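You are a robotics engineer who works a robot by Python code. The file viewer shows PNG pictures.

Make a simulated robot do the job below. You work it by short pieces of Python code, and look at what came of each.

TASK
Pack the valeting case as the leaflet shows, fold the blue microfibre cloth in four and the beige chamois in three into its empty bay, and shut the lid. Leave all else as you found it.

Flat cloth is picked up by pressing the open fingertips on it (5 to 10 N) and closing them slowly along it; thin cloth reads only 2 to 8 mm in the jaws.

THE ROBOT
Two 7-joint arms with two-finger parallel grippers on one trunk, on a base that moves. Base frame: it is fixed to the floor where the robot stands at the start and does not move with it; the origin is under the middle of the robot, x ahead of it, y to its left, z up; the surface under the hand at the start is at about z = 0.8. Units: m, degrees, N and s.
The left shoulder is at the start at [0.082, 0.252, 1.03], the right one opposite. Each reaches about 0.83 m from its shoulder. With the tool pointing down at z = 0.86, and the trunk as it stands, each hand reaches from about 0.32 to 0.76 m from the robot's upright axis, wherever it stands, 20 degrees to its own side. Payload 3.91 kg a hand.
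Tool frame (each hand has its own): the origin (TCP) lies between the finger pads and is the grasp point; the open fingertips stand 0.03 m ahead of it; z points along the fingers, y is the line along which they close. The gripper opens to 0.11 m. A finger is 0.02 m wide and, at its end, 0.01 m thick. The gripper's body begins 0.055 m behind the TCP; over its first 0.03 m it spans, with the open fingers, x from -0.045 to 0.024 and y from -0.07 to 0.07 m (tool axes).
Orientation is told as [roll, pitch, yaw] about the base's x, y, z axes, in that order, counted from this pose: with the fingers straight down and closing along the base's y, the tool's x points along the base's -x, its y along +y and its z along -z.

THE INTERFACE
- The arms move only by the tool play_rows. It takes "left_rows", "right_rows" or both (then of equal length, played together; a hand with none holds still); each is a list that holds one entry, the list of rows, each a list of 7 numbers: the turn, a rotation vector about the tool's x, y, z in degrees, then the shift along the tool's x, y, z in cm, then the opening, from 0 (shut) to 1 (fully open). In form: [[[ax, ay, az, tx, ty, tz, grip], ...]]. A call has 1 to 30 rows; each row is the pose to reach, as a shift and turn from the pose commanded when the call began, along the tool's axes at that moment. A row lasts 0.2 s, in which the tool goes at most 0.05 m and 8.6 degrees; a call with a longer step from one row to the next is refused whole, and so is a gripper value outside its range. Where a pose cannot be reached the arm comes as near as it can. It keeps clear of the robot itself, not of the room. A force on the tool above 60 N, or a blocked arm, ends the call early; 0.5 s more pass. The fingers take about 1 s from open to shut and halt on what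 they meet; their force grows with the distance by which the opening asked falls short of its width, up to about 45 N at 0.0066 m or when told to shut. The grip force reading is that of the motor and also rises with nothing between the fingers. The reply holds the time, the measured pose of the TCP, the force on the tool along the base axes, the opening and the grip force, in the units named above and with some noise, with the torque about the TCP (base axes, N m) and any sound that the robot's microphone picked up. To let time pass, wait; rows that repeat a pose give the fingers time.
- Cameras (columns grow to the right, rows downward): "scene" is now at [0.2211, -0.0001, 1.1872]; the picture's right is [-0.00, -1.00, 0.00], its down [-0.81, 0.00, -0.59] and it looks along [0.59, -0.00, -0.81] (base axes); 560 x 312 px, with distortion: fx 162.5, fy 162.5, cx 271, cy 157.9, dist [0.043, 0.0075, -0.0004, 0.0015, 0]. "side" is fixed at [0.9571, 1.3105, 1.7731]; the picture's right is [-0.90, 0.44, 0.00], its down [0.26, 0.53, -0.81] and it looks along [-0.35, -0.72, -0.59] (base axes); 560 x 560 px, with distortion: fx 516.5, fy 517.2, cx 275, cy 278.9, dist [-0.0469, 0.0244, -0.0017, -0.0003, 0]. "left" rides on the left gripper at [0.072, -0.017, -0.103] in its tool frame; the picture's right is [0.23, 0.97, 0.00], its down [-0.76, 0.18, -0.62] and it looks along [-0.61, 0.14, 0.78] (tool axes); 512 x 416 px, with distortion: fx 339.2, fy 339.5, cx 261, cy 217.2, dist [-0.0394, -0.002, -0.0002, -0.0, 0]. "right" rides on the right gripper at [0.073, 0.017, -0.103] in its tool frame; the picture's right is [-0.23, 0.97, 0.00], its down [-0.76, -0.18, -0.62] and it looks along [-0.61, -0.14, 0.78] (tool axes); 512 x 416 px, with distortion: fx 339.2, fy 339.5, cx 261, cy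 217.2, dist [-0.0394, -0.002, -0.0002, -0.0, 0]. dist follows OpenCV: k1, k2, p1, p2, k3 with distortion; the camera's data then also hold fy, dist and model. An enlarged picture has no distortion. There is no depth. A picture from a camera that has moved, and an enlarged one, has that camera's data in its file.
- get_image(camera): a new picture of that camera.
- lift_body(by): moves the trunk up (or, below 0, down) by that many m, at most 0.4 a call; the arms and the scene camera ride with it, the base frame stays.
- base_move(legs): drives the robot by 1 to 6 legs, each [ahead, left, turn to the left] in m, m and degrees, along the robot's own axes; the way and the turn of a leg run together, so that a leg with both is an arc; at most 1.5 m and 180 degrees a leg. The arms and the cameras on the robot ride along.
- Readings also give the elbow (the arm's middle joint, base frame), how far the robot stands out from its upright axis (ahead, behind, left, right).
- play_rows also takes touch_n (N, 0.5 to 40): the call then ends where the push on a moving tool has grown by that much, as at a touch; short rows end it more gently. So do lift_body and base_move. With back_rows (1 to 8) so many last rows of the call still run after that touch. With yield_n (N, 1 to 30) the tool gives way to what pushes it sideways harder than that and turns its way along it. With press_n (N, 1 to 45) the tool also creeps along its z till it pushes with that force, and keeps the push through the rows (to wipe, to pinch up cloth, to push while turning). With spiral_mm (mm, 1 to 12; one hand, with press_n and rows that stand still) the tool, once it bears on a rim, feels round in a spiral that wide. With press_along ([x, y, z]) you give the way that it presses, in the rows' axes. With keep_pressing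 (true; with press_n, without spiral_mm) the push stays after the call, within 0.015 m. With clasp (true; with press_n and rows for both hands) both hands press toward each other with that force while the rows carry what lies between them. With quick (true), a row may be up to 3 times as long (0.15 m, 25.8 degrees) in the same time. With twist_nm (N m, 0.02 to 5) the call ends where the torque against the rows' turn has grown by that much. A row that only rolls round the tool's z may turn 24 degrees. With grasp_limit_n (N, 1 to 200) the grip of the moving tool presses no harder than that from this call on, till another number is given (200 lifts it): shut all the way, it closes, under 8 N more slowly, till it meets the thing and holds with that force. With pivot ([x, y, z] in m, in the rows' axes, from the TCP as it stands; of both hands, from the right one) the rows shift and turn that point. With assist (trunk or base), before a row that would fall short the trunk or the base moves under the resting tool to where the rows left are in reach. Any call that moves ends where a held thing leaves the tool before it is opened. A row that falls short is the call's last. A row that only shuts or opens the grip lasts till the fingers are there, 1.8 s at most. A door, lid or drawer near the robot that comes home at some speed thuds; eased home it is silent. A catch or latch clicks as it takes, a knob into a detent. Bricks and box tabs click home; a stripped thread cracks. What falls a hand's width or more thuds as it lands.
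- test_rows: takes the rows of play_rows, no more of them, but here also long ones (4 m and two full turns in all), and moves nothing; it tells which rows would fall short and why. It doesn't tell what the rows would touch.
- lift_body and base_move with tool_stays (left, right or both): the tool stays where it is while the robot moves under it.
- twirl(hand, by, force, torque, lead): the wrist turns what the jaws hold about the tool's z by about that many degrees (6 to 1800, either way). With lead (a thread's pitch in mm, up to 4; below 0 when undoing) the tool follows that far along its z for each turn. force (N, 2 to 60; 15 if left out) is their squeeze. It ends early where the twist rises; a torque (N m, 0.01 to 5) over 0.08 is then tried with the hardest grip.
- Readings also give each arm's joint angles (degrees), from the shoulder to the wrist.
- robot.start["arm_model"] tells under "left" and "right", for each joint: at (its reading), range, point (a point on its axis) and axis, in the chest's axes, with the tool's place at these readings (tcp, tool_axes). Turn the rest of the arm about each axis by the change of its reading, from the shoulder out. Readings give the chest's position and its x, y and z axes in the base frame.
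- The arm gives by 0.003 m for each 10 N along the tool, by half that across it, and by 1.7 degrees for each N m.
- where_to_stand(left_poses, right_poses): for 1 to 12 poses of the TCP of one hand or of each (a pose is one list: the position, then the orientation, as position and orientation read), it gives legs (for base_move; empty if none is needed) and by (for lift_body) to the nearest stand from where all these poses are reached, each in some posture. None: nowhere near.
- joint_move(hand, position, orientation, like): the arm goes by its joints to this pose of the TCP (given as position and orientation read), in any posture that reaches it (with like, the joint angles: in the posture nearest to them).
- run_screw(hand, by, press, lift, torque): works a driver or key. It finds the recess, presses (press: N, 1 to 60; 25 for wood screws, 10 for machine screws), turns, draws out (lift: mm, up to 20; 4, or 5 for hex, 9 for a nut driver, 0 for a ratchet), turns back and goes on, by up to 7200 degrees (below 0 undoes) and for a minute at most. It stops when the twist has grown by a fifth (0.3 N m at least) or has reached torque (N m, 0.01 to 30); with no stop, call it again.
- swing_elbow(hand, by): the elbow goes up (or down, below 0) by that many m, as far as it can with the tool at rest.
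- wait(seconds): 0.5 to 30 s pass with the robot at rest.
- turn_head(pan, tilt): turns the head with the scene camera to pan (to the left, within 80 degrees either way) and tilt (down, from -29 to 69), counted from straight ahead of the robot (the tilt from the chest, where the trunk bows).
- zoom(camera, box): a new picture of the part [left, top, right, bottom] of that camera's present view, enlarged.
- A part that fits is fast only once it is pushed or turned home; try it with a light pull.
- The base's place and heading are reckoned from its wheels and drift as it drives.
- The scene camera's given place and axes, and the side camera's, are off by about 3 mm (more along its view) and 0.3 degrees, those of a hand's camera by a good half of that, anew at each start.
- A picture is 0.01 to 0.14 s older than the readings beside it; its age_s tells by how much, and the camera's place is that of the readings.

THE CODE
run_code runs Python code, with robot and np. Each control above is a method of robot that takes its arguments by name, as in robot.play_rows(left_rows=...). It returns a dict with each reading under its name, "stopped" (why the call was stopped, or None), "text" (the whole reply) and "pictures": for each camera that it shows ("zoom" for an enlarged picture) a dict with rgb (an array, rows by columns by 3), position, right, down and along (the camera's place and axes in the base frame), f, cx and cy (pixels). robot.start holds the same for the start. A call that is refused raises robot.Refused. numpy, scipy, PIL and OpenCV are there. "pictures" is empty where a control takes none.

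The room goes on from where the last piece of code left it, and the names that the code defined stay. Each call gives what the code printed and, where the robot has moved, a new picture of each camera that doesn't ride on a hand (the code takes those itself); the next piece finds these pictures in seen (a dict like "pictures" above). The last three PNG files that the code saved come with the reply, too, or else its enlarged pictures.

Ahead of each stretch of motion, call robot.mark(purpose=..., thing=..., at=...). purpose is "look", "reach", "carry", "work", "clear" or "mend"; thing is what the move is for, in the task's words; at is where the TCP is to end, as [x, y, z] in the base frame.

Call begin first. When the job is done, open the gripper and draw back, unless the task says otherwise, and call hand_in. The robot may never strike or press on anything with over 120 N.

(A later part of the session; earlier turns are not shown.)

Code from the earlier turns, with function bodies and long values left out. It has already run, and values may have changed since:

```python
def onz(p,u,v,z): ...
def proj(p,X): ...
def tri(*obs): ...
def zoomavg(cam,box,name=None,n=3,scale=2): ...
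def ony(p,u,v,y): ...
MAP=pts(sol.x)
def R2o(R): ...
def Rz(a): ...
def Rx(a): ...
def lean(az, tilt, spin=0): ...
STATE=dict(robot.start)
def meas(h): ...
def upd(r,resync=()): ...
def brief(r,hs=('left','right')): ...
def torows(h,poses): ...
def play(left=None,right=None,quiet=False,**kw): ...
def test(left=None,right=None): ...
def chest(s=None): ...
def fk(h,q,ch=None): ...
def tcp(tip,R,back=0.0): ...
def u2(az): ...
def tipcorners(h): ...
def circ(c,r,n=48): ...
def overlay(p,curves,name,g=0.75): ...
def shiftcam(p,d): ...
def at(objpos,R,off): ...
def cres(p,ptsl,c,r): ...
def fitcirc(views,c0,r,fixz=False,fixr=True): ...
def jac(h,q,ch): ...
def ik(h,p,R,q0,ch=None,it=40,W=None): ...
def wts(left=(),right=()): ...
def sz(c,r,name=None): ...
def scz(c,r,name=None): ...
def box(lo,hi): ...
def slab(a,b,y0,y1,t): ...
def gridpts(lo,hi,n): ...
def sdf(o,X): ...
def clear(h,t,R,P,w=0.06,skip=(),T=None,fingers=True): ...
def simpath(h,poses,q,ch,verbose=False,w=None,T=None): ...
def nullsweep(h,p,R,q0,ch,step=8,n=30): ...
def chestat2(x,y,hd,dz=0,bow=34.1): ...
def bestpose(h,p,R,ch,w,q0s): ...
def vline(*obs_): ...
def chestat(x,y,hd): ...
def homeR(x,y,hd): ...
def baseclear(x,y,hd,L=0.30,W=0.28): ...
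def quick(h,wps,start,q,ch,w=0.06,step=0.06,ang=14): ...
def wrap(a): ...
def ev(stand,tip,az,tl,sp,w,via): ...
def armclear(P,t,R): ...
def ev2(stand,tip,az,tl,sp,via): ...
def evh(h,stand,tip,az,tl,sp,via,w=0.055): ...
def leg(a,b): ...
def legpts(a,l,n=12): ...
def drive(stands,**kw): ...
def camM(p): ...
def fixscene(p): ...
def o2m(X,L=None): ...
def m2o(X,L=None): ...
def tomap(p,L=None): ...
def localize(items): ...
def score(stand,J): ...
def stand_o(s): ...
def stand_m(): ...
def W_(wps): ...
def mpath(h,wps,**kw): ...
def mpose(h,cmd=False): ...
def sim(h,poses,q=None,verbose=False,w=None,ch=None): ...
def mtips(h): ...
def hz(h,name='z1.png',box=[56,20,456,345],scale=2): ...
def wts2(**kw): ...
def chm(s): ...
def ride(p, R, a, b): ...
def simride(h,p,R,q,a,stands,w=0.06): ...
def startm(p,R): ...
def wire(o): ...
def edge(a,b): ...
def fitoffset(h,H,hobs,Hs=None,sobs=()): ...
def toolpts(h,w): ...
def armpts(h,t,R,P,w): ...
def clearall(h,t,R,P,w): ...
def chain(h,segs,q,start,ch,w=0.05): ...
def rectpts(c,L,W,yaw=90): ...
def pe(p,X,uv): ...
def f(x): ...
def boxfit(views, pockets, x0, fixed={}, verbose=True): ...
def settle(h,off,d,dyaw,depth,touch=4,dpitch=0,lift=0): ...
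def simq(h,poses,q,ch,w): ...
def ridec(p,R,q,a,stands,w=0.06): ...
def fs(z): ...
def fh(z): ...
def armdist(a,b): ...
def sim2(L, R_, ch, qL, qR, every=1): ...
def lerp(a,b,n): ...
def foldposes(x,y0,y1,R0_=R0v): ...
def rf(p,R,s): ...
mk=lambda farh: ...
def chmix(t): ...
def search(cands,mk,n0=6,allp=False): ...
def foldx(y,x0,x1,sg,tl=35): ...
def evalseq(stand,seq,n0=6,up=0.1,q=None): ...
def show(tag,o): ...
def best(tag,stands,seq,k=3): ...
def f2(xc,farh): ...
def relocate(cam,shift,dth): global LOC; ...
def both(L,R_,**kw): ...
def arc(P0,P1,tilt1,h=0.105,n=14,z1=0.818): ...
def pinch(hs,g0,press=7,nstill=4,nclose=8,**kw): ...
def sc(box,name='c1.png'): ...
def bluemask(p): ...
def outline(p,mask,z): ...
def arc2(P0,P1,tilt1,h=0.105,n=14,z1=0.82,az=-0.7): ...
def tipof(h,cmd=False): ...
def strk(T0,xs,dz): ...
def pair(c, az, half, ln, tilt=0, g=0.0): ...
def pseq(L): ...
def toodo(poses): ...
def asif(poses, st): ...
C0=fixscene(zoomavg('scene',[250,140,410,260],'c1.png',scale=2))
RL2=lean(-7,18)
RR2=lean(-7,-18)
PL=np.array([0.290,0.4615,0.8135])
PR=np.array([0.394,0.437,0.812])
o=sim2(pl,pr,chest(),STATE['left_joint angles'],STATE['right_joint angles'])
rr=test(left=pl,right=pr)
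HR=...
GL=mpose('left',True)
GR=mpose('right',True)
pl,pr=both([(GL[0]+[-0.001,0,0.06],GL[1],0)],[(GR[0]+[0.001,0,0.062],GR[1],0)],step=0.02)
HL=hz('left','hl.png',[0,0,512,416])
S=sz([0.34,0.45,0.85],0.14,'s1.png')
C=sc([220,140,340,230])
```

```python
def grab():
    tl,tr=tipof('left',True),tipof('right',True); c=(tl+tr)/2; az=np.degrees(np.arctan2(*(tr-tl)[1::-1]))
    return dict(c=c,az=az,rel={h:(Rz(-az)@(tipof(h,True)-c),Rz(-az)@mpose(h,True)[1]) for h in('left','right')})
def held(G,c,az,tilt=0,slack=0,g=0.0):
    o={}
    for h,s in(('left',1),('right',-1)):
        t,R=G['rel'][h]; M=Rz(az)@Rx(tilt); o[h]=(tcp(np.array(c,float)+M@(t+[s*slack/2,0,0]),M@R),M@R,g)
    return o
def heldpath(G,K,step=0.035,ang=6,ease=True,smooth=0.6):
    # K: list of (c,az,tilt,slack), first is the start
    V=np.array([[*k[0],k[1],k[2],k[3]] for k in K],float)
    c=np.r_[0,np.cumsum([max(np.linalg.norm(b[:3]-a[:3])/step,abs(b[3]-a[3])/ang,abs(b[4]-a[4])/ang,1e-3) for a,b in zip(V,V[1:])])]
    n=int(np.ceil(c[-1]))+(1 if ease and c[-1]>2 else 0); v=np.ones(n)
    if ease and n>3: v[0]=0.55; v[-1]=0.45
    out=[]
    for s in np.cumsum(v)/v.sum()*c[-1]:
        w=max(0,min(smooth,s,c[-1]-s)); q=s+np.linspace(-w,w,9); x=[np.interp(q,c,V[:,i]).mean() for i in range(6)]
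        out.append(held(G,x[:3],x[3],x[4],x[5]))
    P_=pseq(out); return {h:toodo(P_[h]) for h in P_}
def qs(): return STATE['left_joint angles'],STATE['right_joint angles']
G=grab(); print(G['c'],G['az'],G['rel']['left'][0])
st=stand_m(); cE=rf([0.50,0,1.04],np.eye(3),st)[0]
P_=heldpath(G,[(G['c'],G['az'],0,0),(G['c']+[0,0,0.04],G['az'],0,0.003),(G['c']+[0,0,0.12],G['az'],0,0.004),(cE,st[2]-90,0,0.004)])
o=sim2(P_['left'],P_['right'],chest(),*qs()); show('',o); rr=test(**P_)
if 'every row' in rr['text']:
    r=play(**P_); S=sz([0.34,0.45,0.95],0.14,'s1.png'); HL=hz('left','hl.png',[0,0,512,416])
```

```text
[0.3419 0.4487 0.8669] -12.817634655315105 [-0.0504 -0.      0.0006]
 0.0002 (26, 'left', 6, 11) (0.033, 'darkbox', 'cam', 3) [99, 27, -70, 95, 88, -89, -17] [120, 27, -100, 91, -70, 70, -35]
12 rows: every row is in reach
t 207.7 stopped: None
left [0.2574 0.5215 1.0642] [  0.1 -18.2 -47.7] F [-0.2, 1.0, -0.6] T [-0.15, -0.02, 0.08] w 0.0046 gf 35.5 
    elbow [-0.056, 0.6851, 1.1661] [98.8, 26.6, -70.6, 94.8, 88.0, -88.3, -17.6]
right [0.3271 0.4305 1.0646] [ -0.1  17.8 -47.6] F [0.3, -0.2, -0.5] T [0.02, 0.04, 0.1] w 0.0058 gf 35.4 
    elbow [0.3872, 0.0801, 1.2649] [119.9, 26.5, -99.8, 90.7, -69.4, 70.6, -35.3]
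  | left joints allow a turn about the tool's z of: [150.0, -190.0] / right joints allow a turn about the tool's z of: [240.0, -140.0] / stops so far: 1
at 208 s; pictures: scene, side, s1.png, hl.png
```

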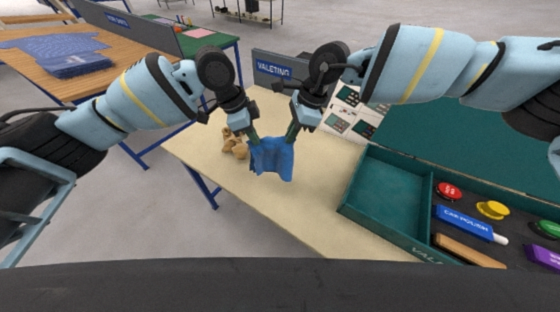

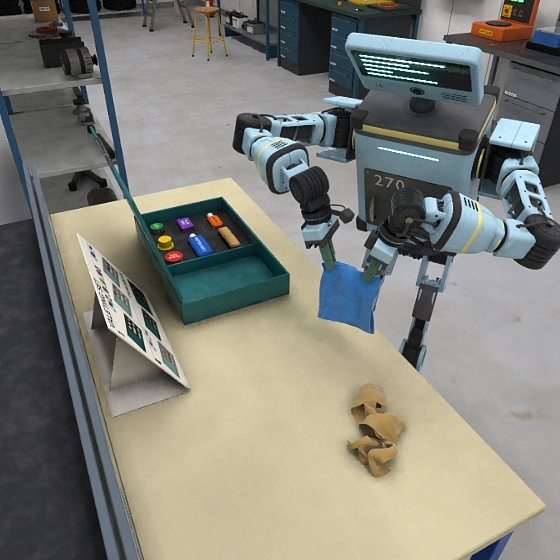

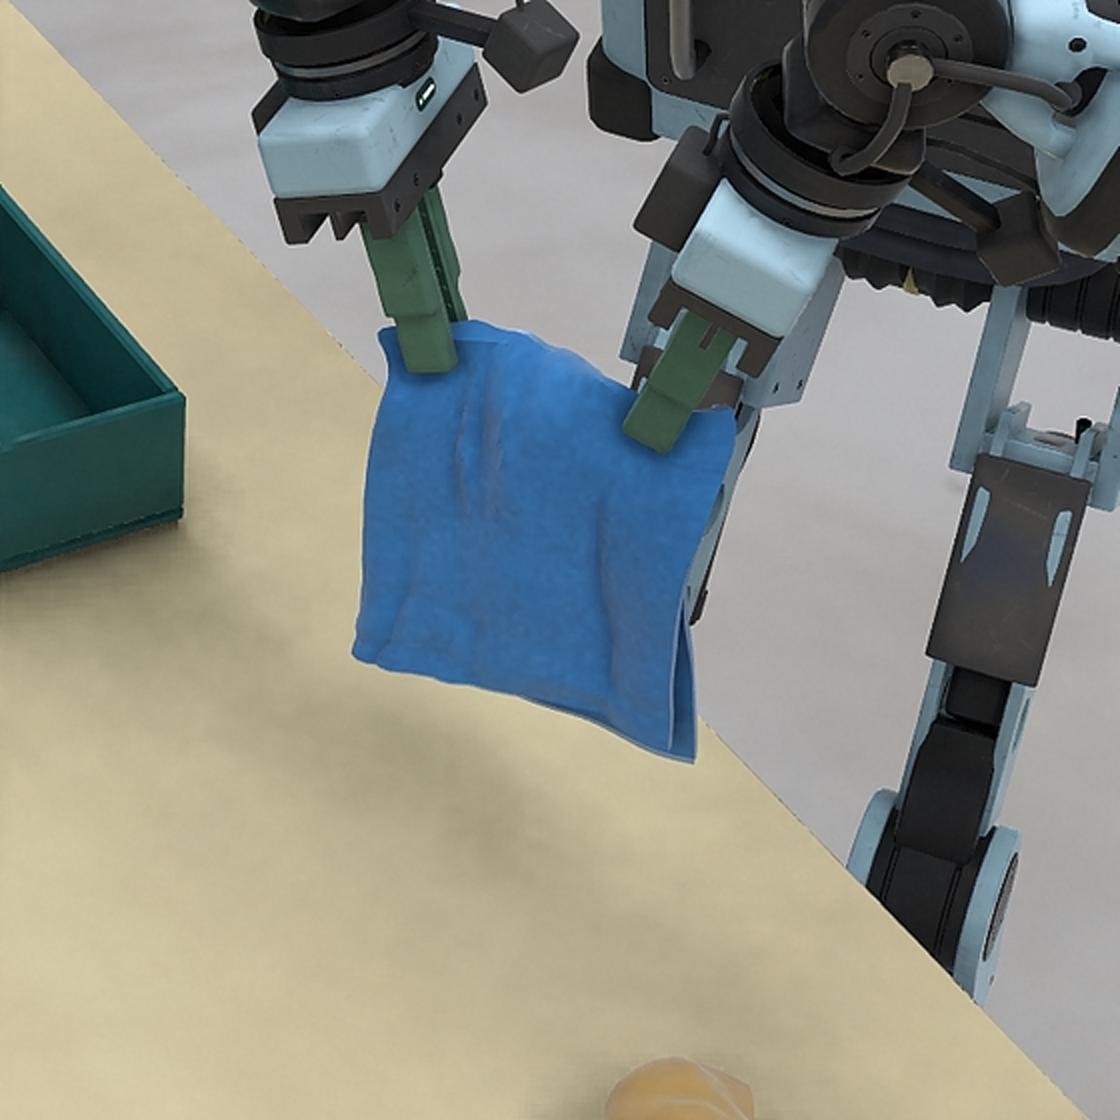

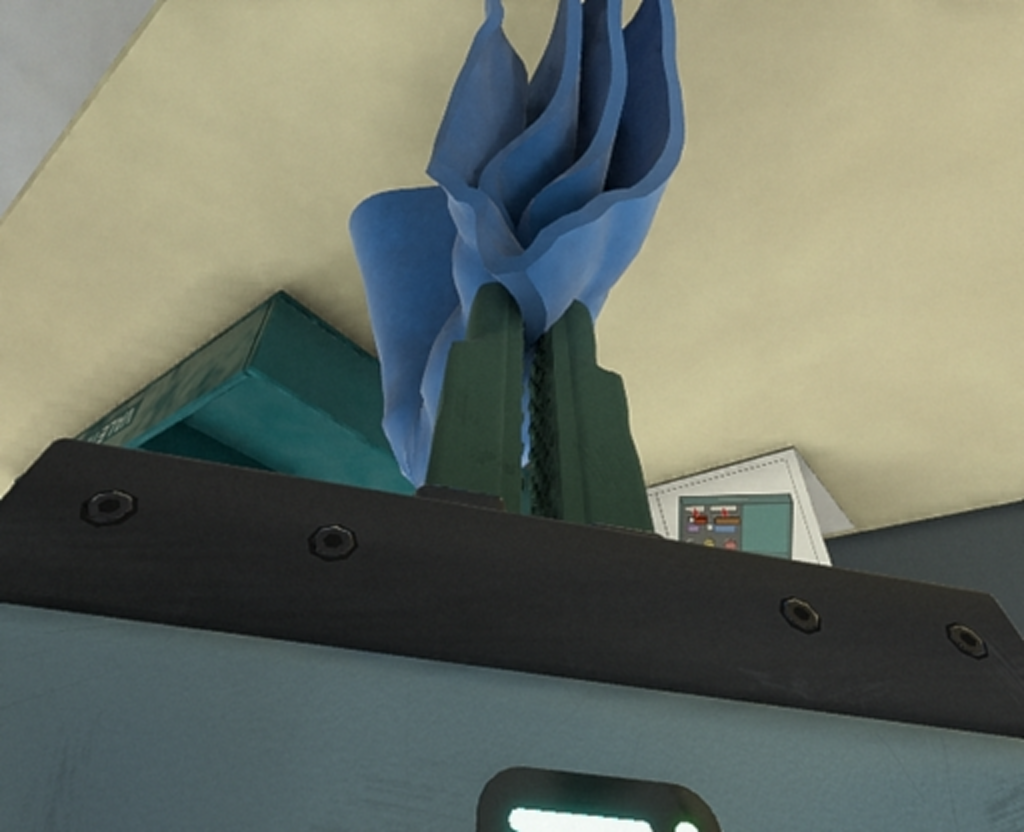

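```python
robot.mark(purpose='carry',thing='blue microfibre cloth',at=list(map(float,m2o([0.55,0.04,0.86]))))
r=drive([stand_o((0.03,0.09,-2))]); print(np.round(stand_m(),3)); brief(r)
C0=fixscene(zoomavg('scene',[190,110,370,250],'c1.png',scale=2)); C=tomap(C0)
S=sz([0.53,0.09,0.92],0.16,'s1.png')
print([proj(C,MAP[k]) for k in('c_nlt','c_nlb','c_flt','brush_nl','blue_fl')])
```

```text
[[0.071, -0.13, -35.787]] -> [-0.0071, 0.0783, 0.7] None t 210.9
[ 0.026  0.089 -2.013]
t 210.9 stopped: None
left [0.4963 0.142  1.0638] [  0.  -18.2 -83.3] F [0.2, 0.6, -0.8] T [-0.11, 0.05, 0.08] w 0.0045 gf 35.2 
    elbow [0.3369, 0.458, 1.166] [98.8, 26.6, -70.6, 94.9, 88.0, -88.2, -17.5]
right [0.4999 0.027  1.0645] [ -0.1  17.8 -83.5] F [0.3, -0.4, -0.3] T [0.02, 0.03, 0.12] w 0.0056 gf 33.8 
    elbow [0.3442, -0.291, 1.2651] [120.0, 26.5, -99.8, 90.8, -69.5, 70.6, -35.0]
  | stops so far: 1
[array([[341.6993, 468.3914]]), array([[359.9309, 505.2602]]), array([[385.0958, 137.2309]]), array([[680.2458, 425.226 ]]), array([[652.9923, 270.2812]])]
at 212 s; pictures: scene, side, c1.png, s1.png
```

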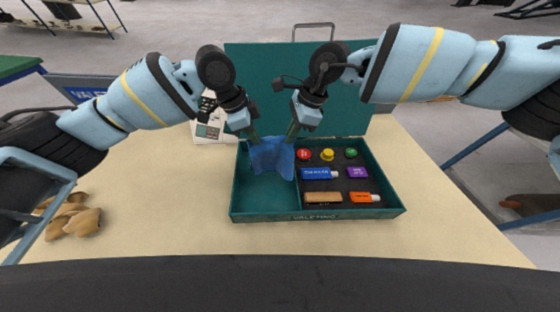

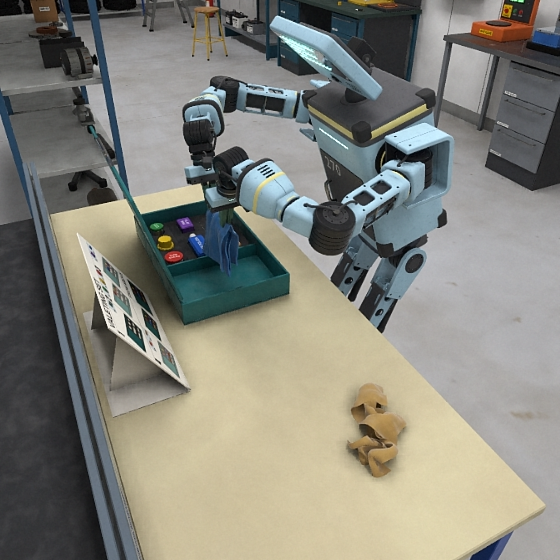

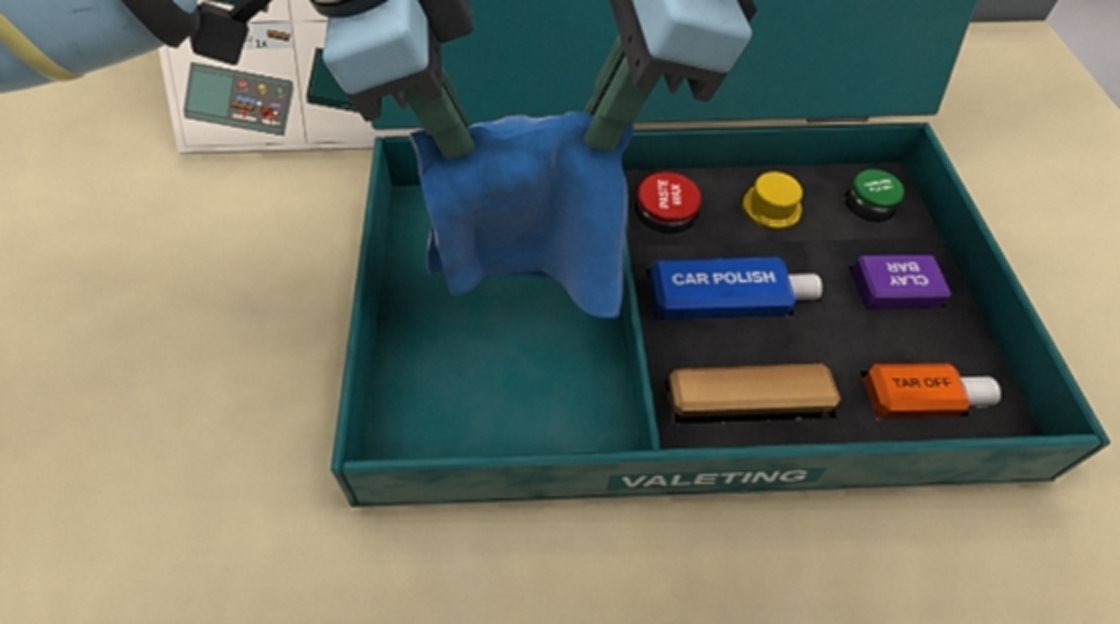

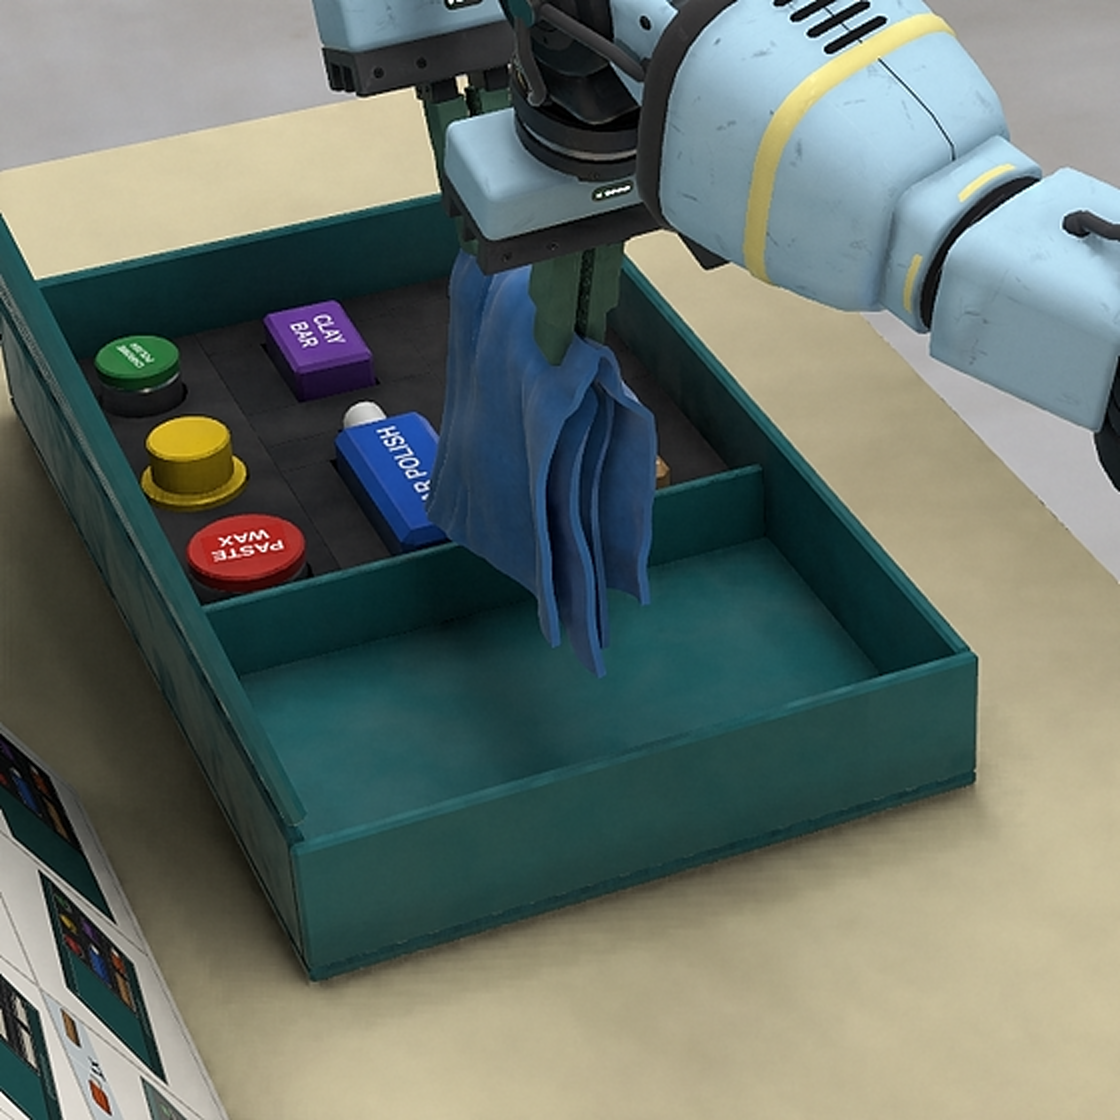

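```python
LOC=localize([(C0,(332,468),MAP['c_nlt']),(C0,(352,506),MAP['c_nlb']),(C0,(376,139),MAP['c_flt']),(C0,(1110,442),MAP['c_nrt']),(C0,(930,124),MAP['c_frt'])])
print(np.round(stand_m(),3)); C=tomap(C0)
G=grab(); print(G['c'],G['az'],R2o(mpose('left')[1]))
print(tri((C,415,135),(S,600,350)), tri((C,450,293),(S,648,603)))
print(proj(S,tipof('left')),proj(C,tipof('left')),proj(C,tipof('right')))
azb=G['az']-3
K=[(G['c'],G['az'],0,0),([0.62,0.09,1.01],azb,5,-0.001),([0.668,0.09,0.975],azb,10,-0.002),([0.655,0.09,0.945],azb,12,-0.002),([0.60,0.09,0.922],azb,15,-0.002),([0.515,0.09,0.838],azb,20,-0.002)]
P_=heldpath(G,K,step=0.02); o=sim2(P_['left'],P_['right'],chest(),*qs()); show('',o); sim('left',P_['left'],w=0.03); sim('right',P_['right'],w=0.03); rr=test(**P_)
```

```text
LOC [ 0.0296  0.0057 -2.9053] res [ 0.0012  0.0008  0.0003  0.0001 -0.0016  0.0017  0.0011 -0.0009 -0.0011 -0.0017]
[ 0.026  0.084 -2.205]
[0.5313 0.0648 1.0356] -92.06503258998775 [  0.     -18.2    -86.2053]
(array([0.529 , 0.1403, 1.0474]), [0.0006, 0.0006]) (array([0.5068, 0.1276, 0.8969]), [0.0009, 0.0009])
[[569.0421 347.1165]] [[457.4506 143.6325]] [[600.6965 142.9715]]
 0.0002 (27, 'left', 6, 0) (0.033, 'darkbox', 'cam', 0) [77, 36, -82, 108, 49, -62, -16] [107, 22, -118, 103, -122, 45, 2]
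sim 20 rows: clear ((0.013, 'housing', 'wall_l'), 19) joint margin (27, 6, 0) err 0.0002 max dq 6 end q [ 77.  36. -82. 108.  49. -62. -16.]
sim 20 rows: clear ((0.031, 'housing', 'divider'), 19) joint margin (29, 3, 19) err 0.0001 max dq 7 end q [ 107.   22. -118.  103. -122.   45.    2.]
20 rows: every row is in reach
at 212 s; pictures: scene, side
```

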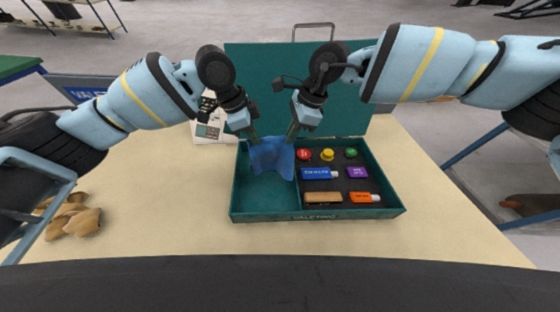

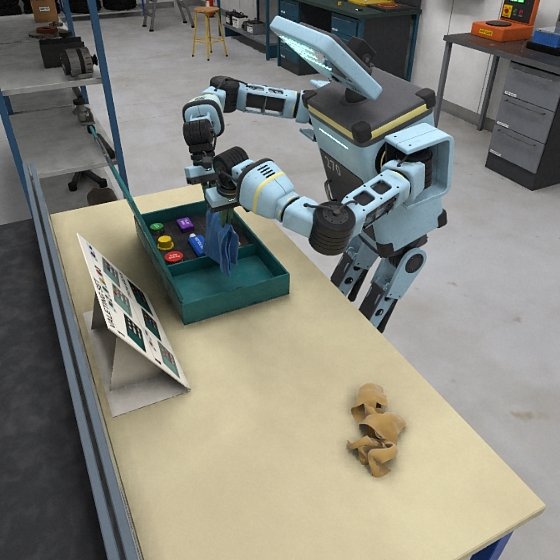

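```python
n1=next(i for i,(p,R,g) in enumerate(P_['left']) if o2m(p)[0]<0.6 and p[2]<0.96); print(n1)
r=play(left=P_['left'][:n1+1],right=P_['right'][:n1+1]); print(tipof('left'),tipof('right'))
C=sc([210,120,330,230]); S=sz([0.58,0.09,0.86],0.14,'s1.png'); HL=hz('left','hl.png',[0,0,512,416])
```

```text
13
t 215.0 stopped: None
left [0.5493 0.172  0.9389] [ 16.3 -18.9 -91.6] F [0.6, 0.7, -0.7] T [-0.13, 0.14, -0.02] w 0.0043 gf 35.3 
    elbow [0.3121, 0.4791, 1.1059] [86.9, 30.7, -76.5, 92.4, 67.8, -68.4, -29.8]
right [0.5463 0.0546 0.9401] [ 15.9  15.9 -81.9] F [0.2, 0.0, -0.6] T [-0.01, 0.07, 0.01] w 0.0053 gf 32.9 
    elbow [0.36, -0.2579, 1.2149] [111.3, 20.1, -110.5, 87.5, -93.4, 49.3, -25.3]
  | left joints allow a turn about the tool's z of: [140.0, -250.0] / right joints allow a turn about the tool's z of: [200.0, -140.0] / stops so far: 1
[0.5946 0.1397 0.9117] [0.5854 0.0412 0.9124]
at 215 s; pictures: scene, side, c1.png, s1.png, hl.png
```

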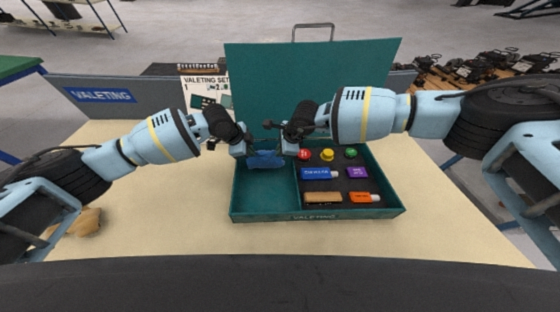

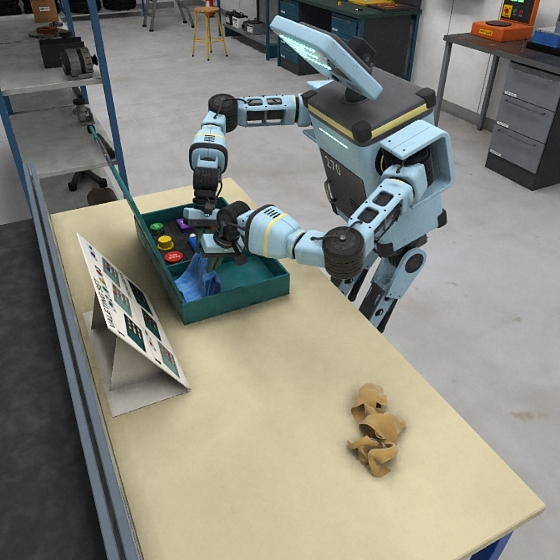

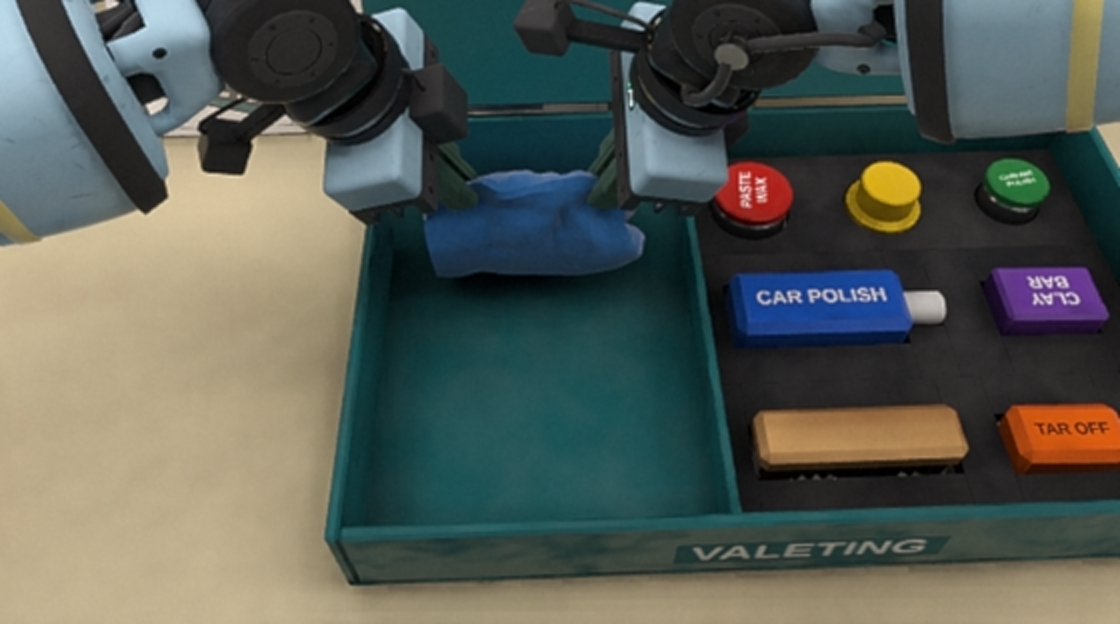

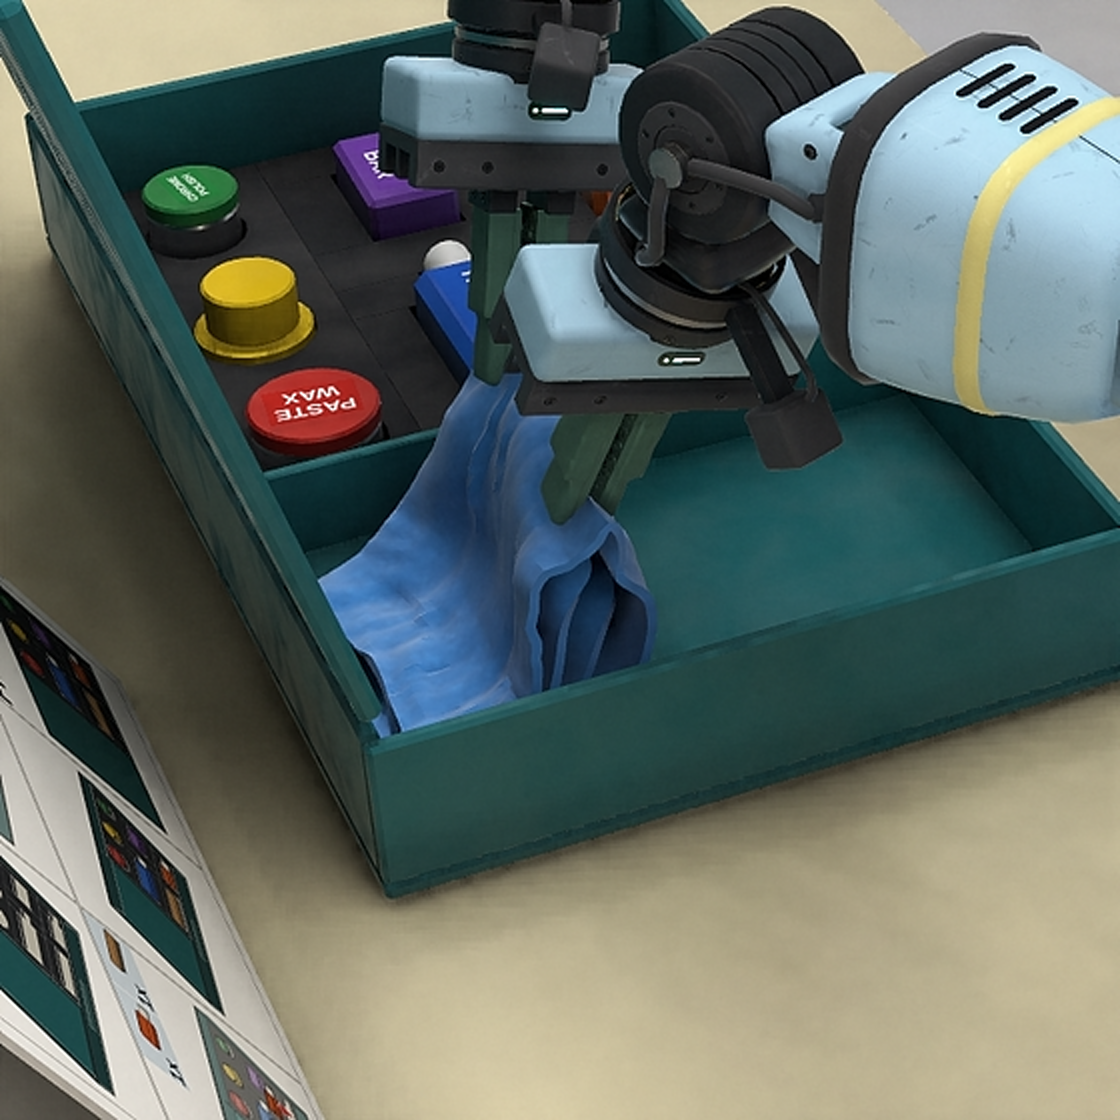

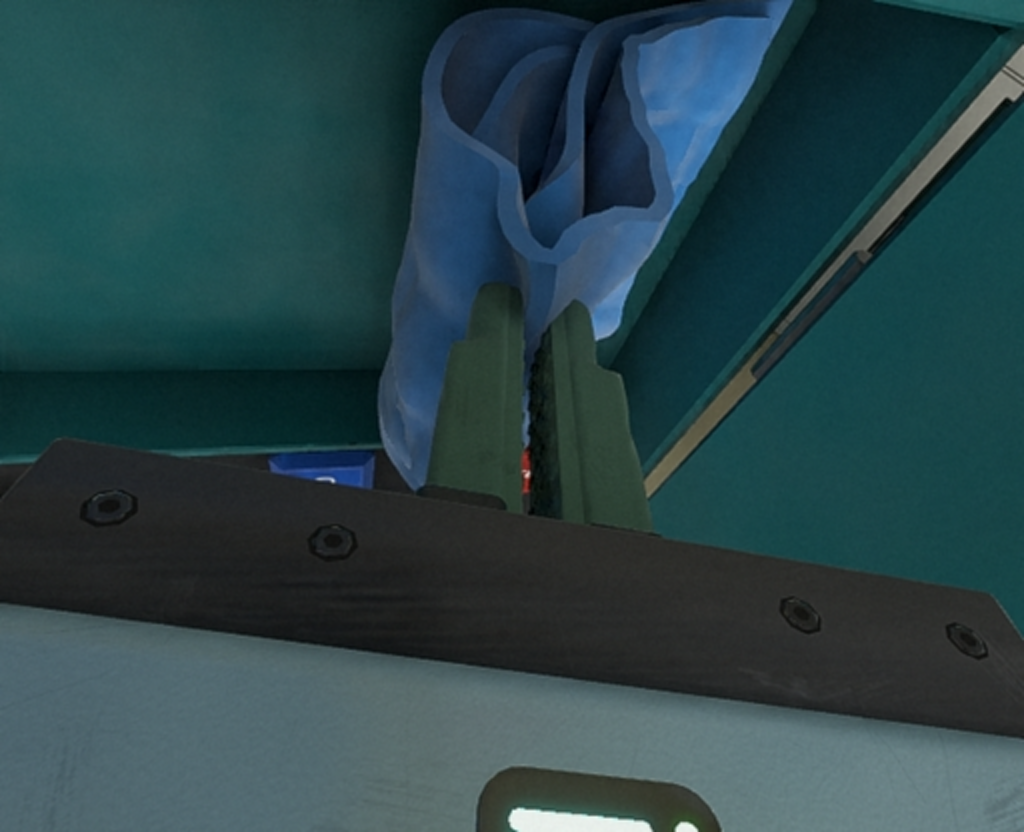

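```python
G=grab(); print(G['c'],G['az'])
P_=heldpath(G,[(G['c'],G['az'],0,0),([0.55,0.09,0.914],G['az'],2,0),([0.525,0.09,0.905],G['az'],3,0)],step=0.018)
r=play(**P_); print(tipof('left'),tipof('right'))
C=sc([210,120,330,230]); S=sz([0.56,0.09,0.86],0.12,'s1.png'); HL=hz('left','hl.png',[0,0,512,416])
```

```text
[0.5899 0.09   0.912 ] -95.16429280269637
t 216.5 stopped: None
left [0.4828 0.169  0.9312] [ 19.4 -19.1 -92.8] F [0.9, 0.5, -0.5] T [-0.11, 0.17, -0.04] w 0.0043 gf 35.2 
    elbow [0.289, 0.509, 1.092] [83.0, 36.6, -77.8, 109.6, 58.6, -69.0, -18.1]
right [0.4801 0.0518 0.9323] [ 19.1  15.2 -81. ] F [0.1, 0.0, -0.5] T [0.0, 0.05, 0.02] w 0.0053 gf 32.1 
    elbow [0.3531, -0.279, 1.2257] [113.9, 23.9, -114.7, 105.3, -109.3, 48.3, -5.3]
  | left joints allow a turn about the tool's z of: [190.0, -240.0] / right joints allow a turn about the tool's z of: [230.0, -180.0] / stops so far: 1
[0.5293 0.1398 0.9045] [0.5207 0.0416 0.9049]
at 218 s; pictures: scene, side, c1.png, s1.png, hl.png
```

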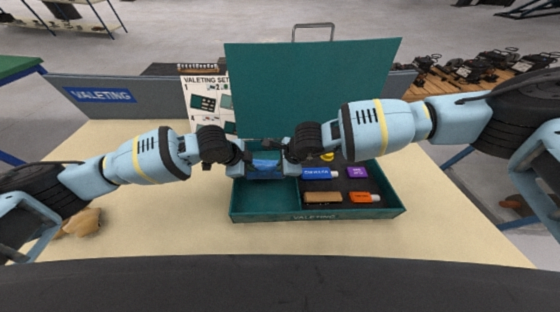

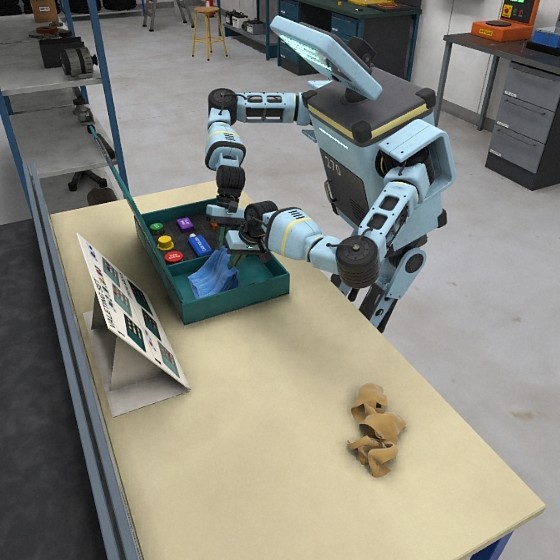

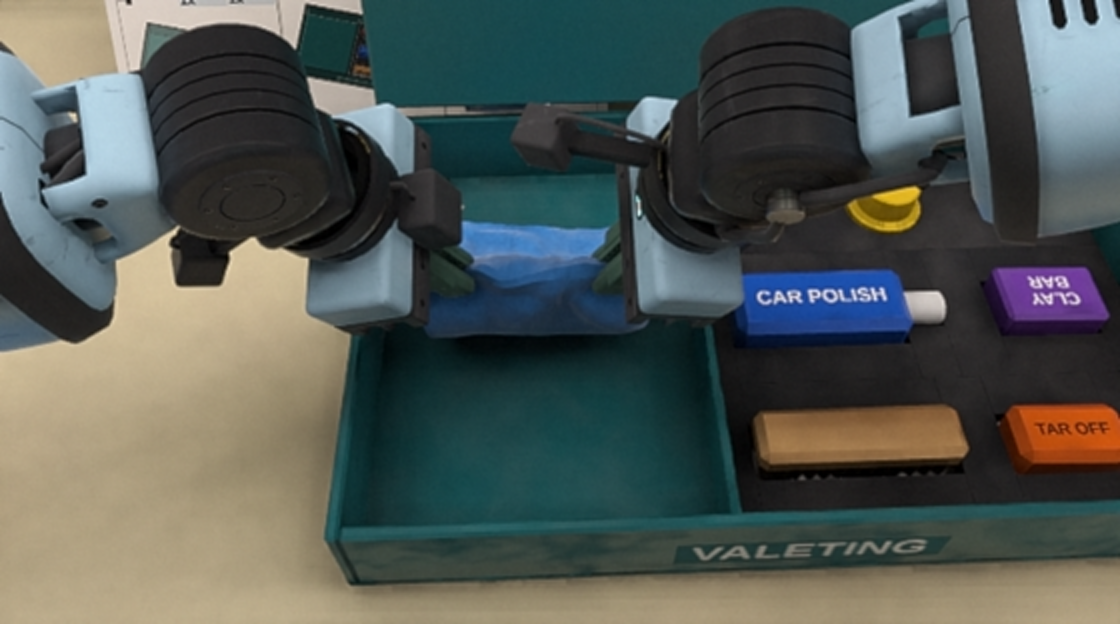

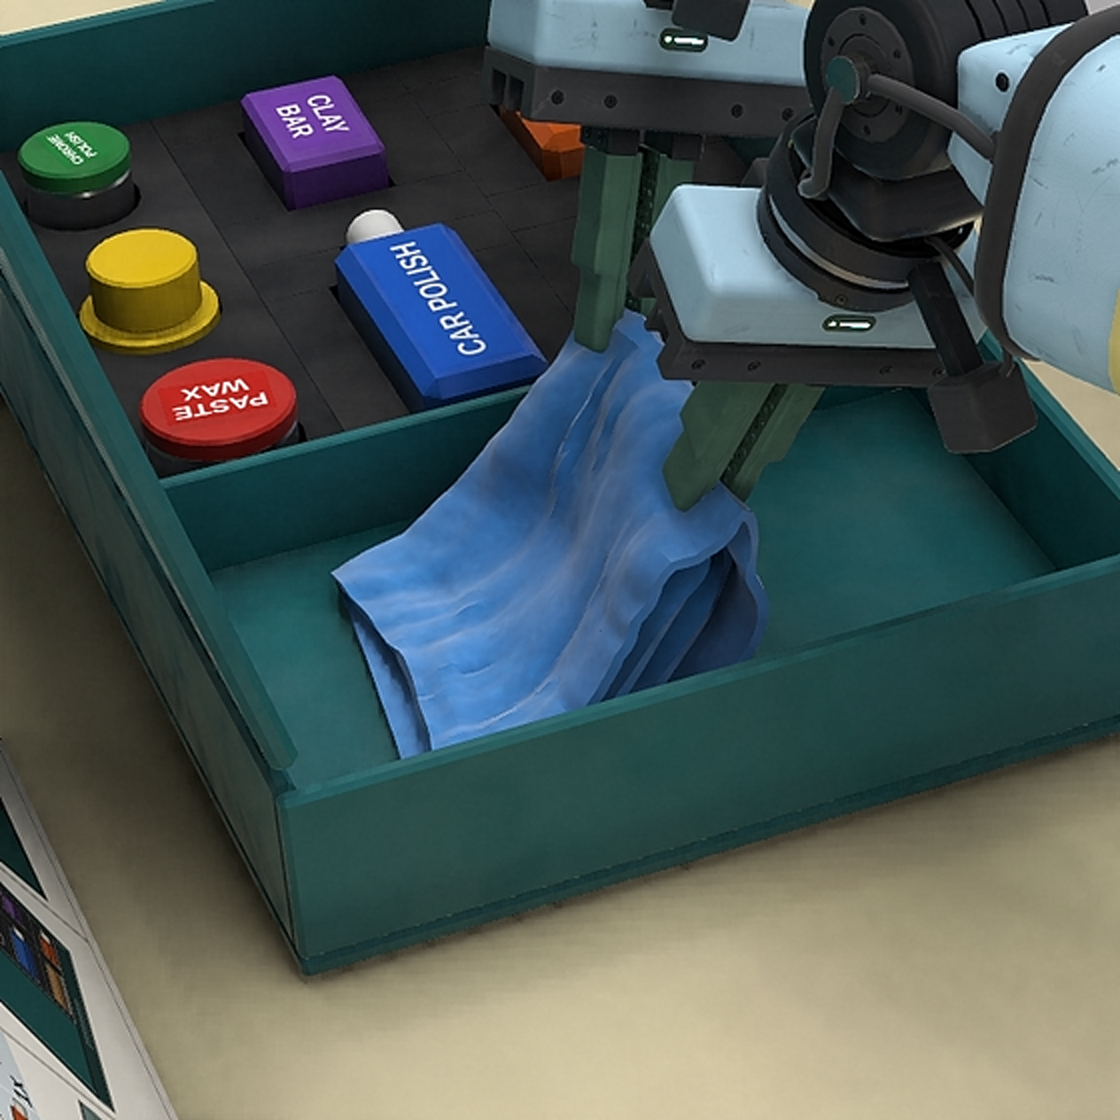

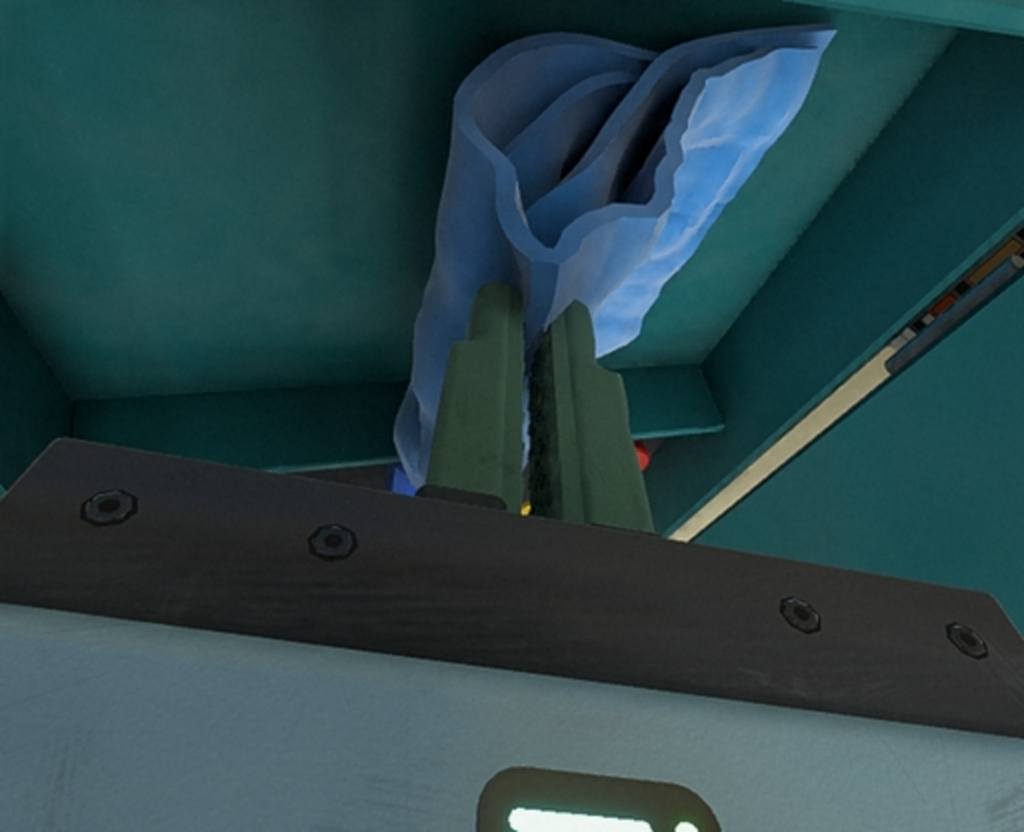

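```python
def prof(pts,y):
    X=np.array([ony(HL,u,v,y) for u,v in pts]); return np.round(X[:,[0,2]],3).tolist(), round(float(np.linalg.norm(np.diff(X,axis=0),axis=1).sum()),3)
print(tri((HL,545,255),(S,745,515)),tri((HL,655,208),(S,665,568)),tri((HL,460,105),(S,765,610)))
for y in(0.16,0.17):
    print('1',prof([(545,255),(515,215),(500,160),(465,125),(458,95),(490,60),(550,37),(610,42),(655,58)],y))
    print('2',prof([(530,215),(510,155),(545,115),(590,82),(640,76)],y))
    print('3',prof([(535,215),(590,170),(625,110),(665,58),(730,37),(835,35)],y))
    print('4',prof([(545,255),(585,220),(655,208),(670,150),(700,80),(770,48),(820,45)],y))
print(onz(HL,835,35,0.812),onz(HL,655,58,0.811),onz(HL,550,37,0.811),onz(S,332,573,0.815))
```

```text
(array([0.5252, 0.1686, 0.9114]), [0.0004, 0.0004]) (array([0.5549, 0.1666, 0.8966]), [0.0007, 0.0007]) (array([0.5185, 0.1672, 0.8669]), [0.0011, 0.0011])
1 ([[0.53, 0.902], [0.526, 0.891], [0.527, 0.873], [0.521, 0.862], [0.522, 0.85], [0.533, 0.835], [0.553, 0.822], [0.572, 0.821], [0.584, 0.827]], 0.129)
2 ([[0.53, 0.891], [0.53, 0.871], [0.542, 0.856], [0.559, 0.841], [0.576, 0.836]], 0.079)
3 ([[0.531, 0.891], [0.548, 0.876], [0.566, 0.852], [0.587, 0.826], [0.616, 0.811], [0.662, 0.802]], 0.166)
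4 ([[0.53, 0.902], [0.542, 0.892], [0.561, 0.888], [0.573, 0.867], [0.595, 0.835], [0.629, 0.815], [0.652, 0.81]], 0.161)
1 ([[0.524, 0.912], [0.521, 0.902], [0.522, 0.886], [0.517, 0.876], [0.517, 0.866], [0.527, 0.852], [0.545, 0.84], [0.562, 0.84], [0.573, 0.845]], 0.115)
2 ([[0.524, 0.902], [0.524, 0.885], [0.536, 0.871], [0.551, 0.857], [0.565, 0.853]], 0.07)
3 ([[0.525, 0.902], [0.541, 0.888], [0.556, 0.867], [0.576, 0.844], [0.601, 0.831], [0.643, 0.823]], 0.148)
4 ([[0.524, 0.912], [0.535, 0.903], [0.552, 0.899], [0.563, 0.881], [0.583, 0.853], [0.613, 0.834], [0.633, 0.83]], 0.144)
[0.653  0.1648 0.812 ] [0.5936 0.1514 0.811 ] [0.5576 0.1544 0.811 ] [0.6315 0.006  0.815 ]
at 218 s; pictures: none, as the robot has not moved
```

```python
G=grab(); az=G['az']; print(G['c'],az)
K=[(G['c'],az,0,0),([0.50,0.09,0.97],az,-7,0),([0.43,0.09,1.025],az,-14,0),([0.345,0.09,1.02],az,-22,0),([0.335,0.09,0.965],az,-26,0)]
K2=[K[-1],([0.40,0.09,0.935],az,-30,0),([0.45,0.09,0.89],az,-32,0),([0.49,0.09,0.853],az,-33,0),([0.545,0.09,0.838],az,-33,0)]
PA=heldpath(G,K,step=0.035); PB_=heldpath(G,K2,step=0.018)
Pall={h:PA[h]+PB_[h] for h in PA}
o=sim2(Pall['left'],Pall['right'],chest(),*qs()); show('',o); sim('left',Pall['left'],w=0.03); sim('right',Pall['right'],w=0.03); rr=test(**Pall); print(len(PA['left']),len(PB_['left']))
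```

```text
[0.525 0.09  0.905] -95.18290313661363
 0.0002 (12, 'left', 4, 8) (0.035, 'darkbox', 'cam', 0) [83, 20, -76, 68, 89, -82, -41] [99, 13, -105, 62, -65, 67, -49]
sim 25 rows: clear ((0.022, 'housing', 'wall_l'), 24) joint margin (12, 4, 8) err 0.0002 max dq 6 end q [ 83.  20. -76.  68.  89. -82. -41.]
sim 25 rows: clear ((0.034, 'housing', 'divider'), 24) joint margin (15, 4, 7) err 0.0002 max dq 8 end q [  99.   13. -105.   62.  -65.   67.  -49.]
25 rows: every row is in reach
10 15
at 218 s; pictures: scene, side
```

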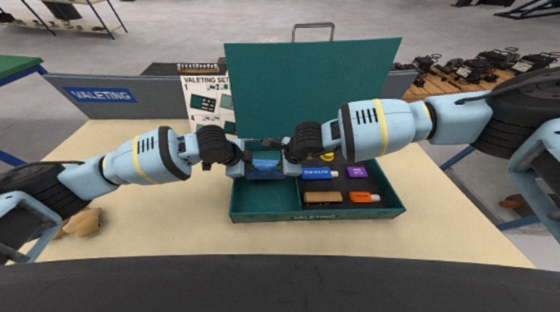

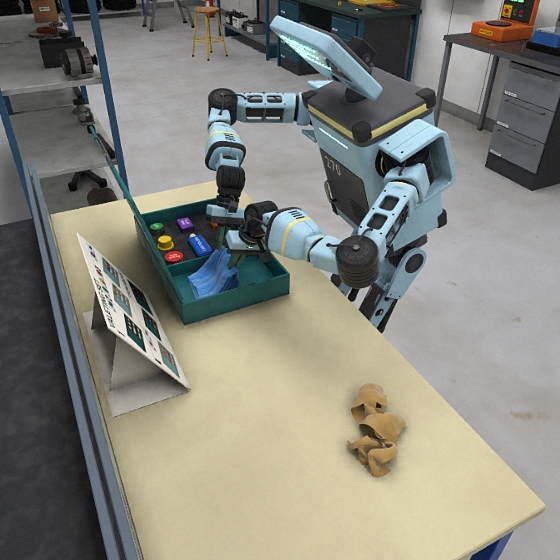

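```python
robot.mark(purpose='mend',thing='blue microfibre cloth',at=list(map(float,PB_['right'][-1][0])))
n1=next(i for i,(p,R,g) in enumerate(PB_['left']) if p[2]<0.915); print(n1)
r=play(**{h:PA[h]+PB_[h][:n1+1] for h in PA}); print(tipof('left'),tipof('right'))
C=sc([210,140,330,250]); S=sz([0.42,0.09,0.87],0.12,'s1.png'); HL=hz('left','hl.png',[0,0,512,416])
```

```text
8
t 222.0 stopped: None
left [0.4338 0.165  0.9085] [-13.8 -16.3 -82.4] F [0.0, 0.3, -0.6] T [-0.11, -0.07, 0.02] w 0.0043 gf 34.5 
    elbow [0.3029, 0.4809, 1.084] [82.7, 31.1, -76.2, 96.9, 87.1, -82.3, -23.2]
right [0.431  0.0475 0.9087] [-14.   18.4 -90.8] F [0.0, 0.1, -0.2] T [0.02, -0.06, -0.01] w 0.0045 gf 29.8 
    elbow [0.3529, -0.277, 1.1819] [105.5, 23.7, -107.3, 93.0, -71.9, 60.4, -29.5]
  | left joints allow a turn about the tool's z of: [140.0, -190.0] / right joints allow a turn about the tool's z of: [230.0, -140.0] / stops so far: 1
[0.4647 0.1398 0.8805] [0.4558 0.041  0.8811]
at 222 s; pictures: scene, side, c1.png, s1.png, hl.png
```

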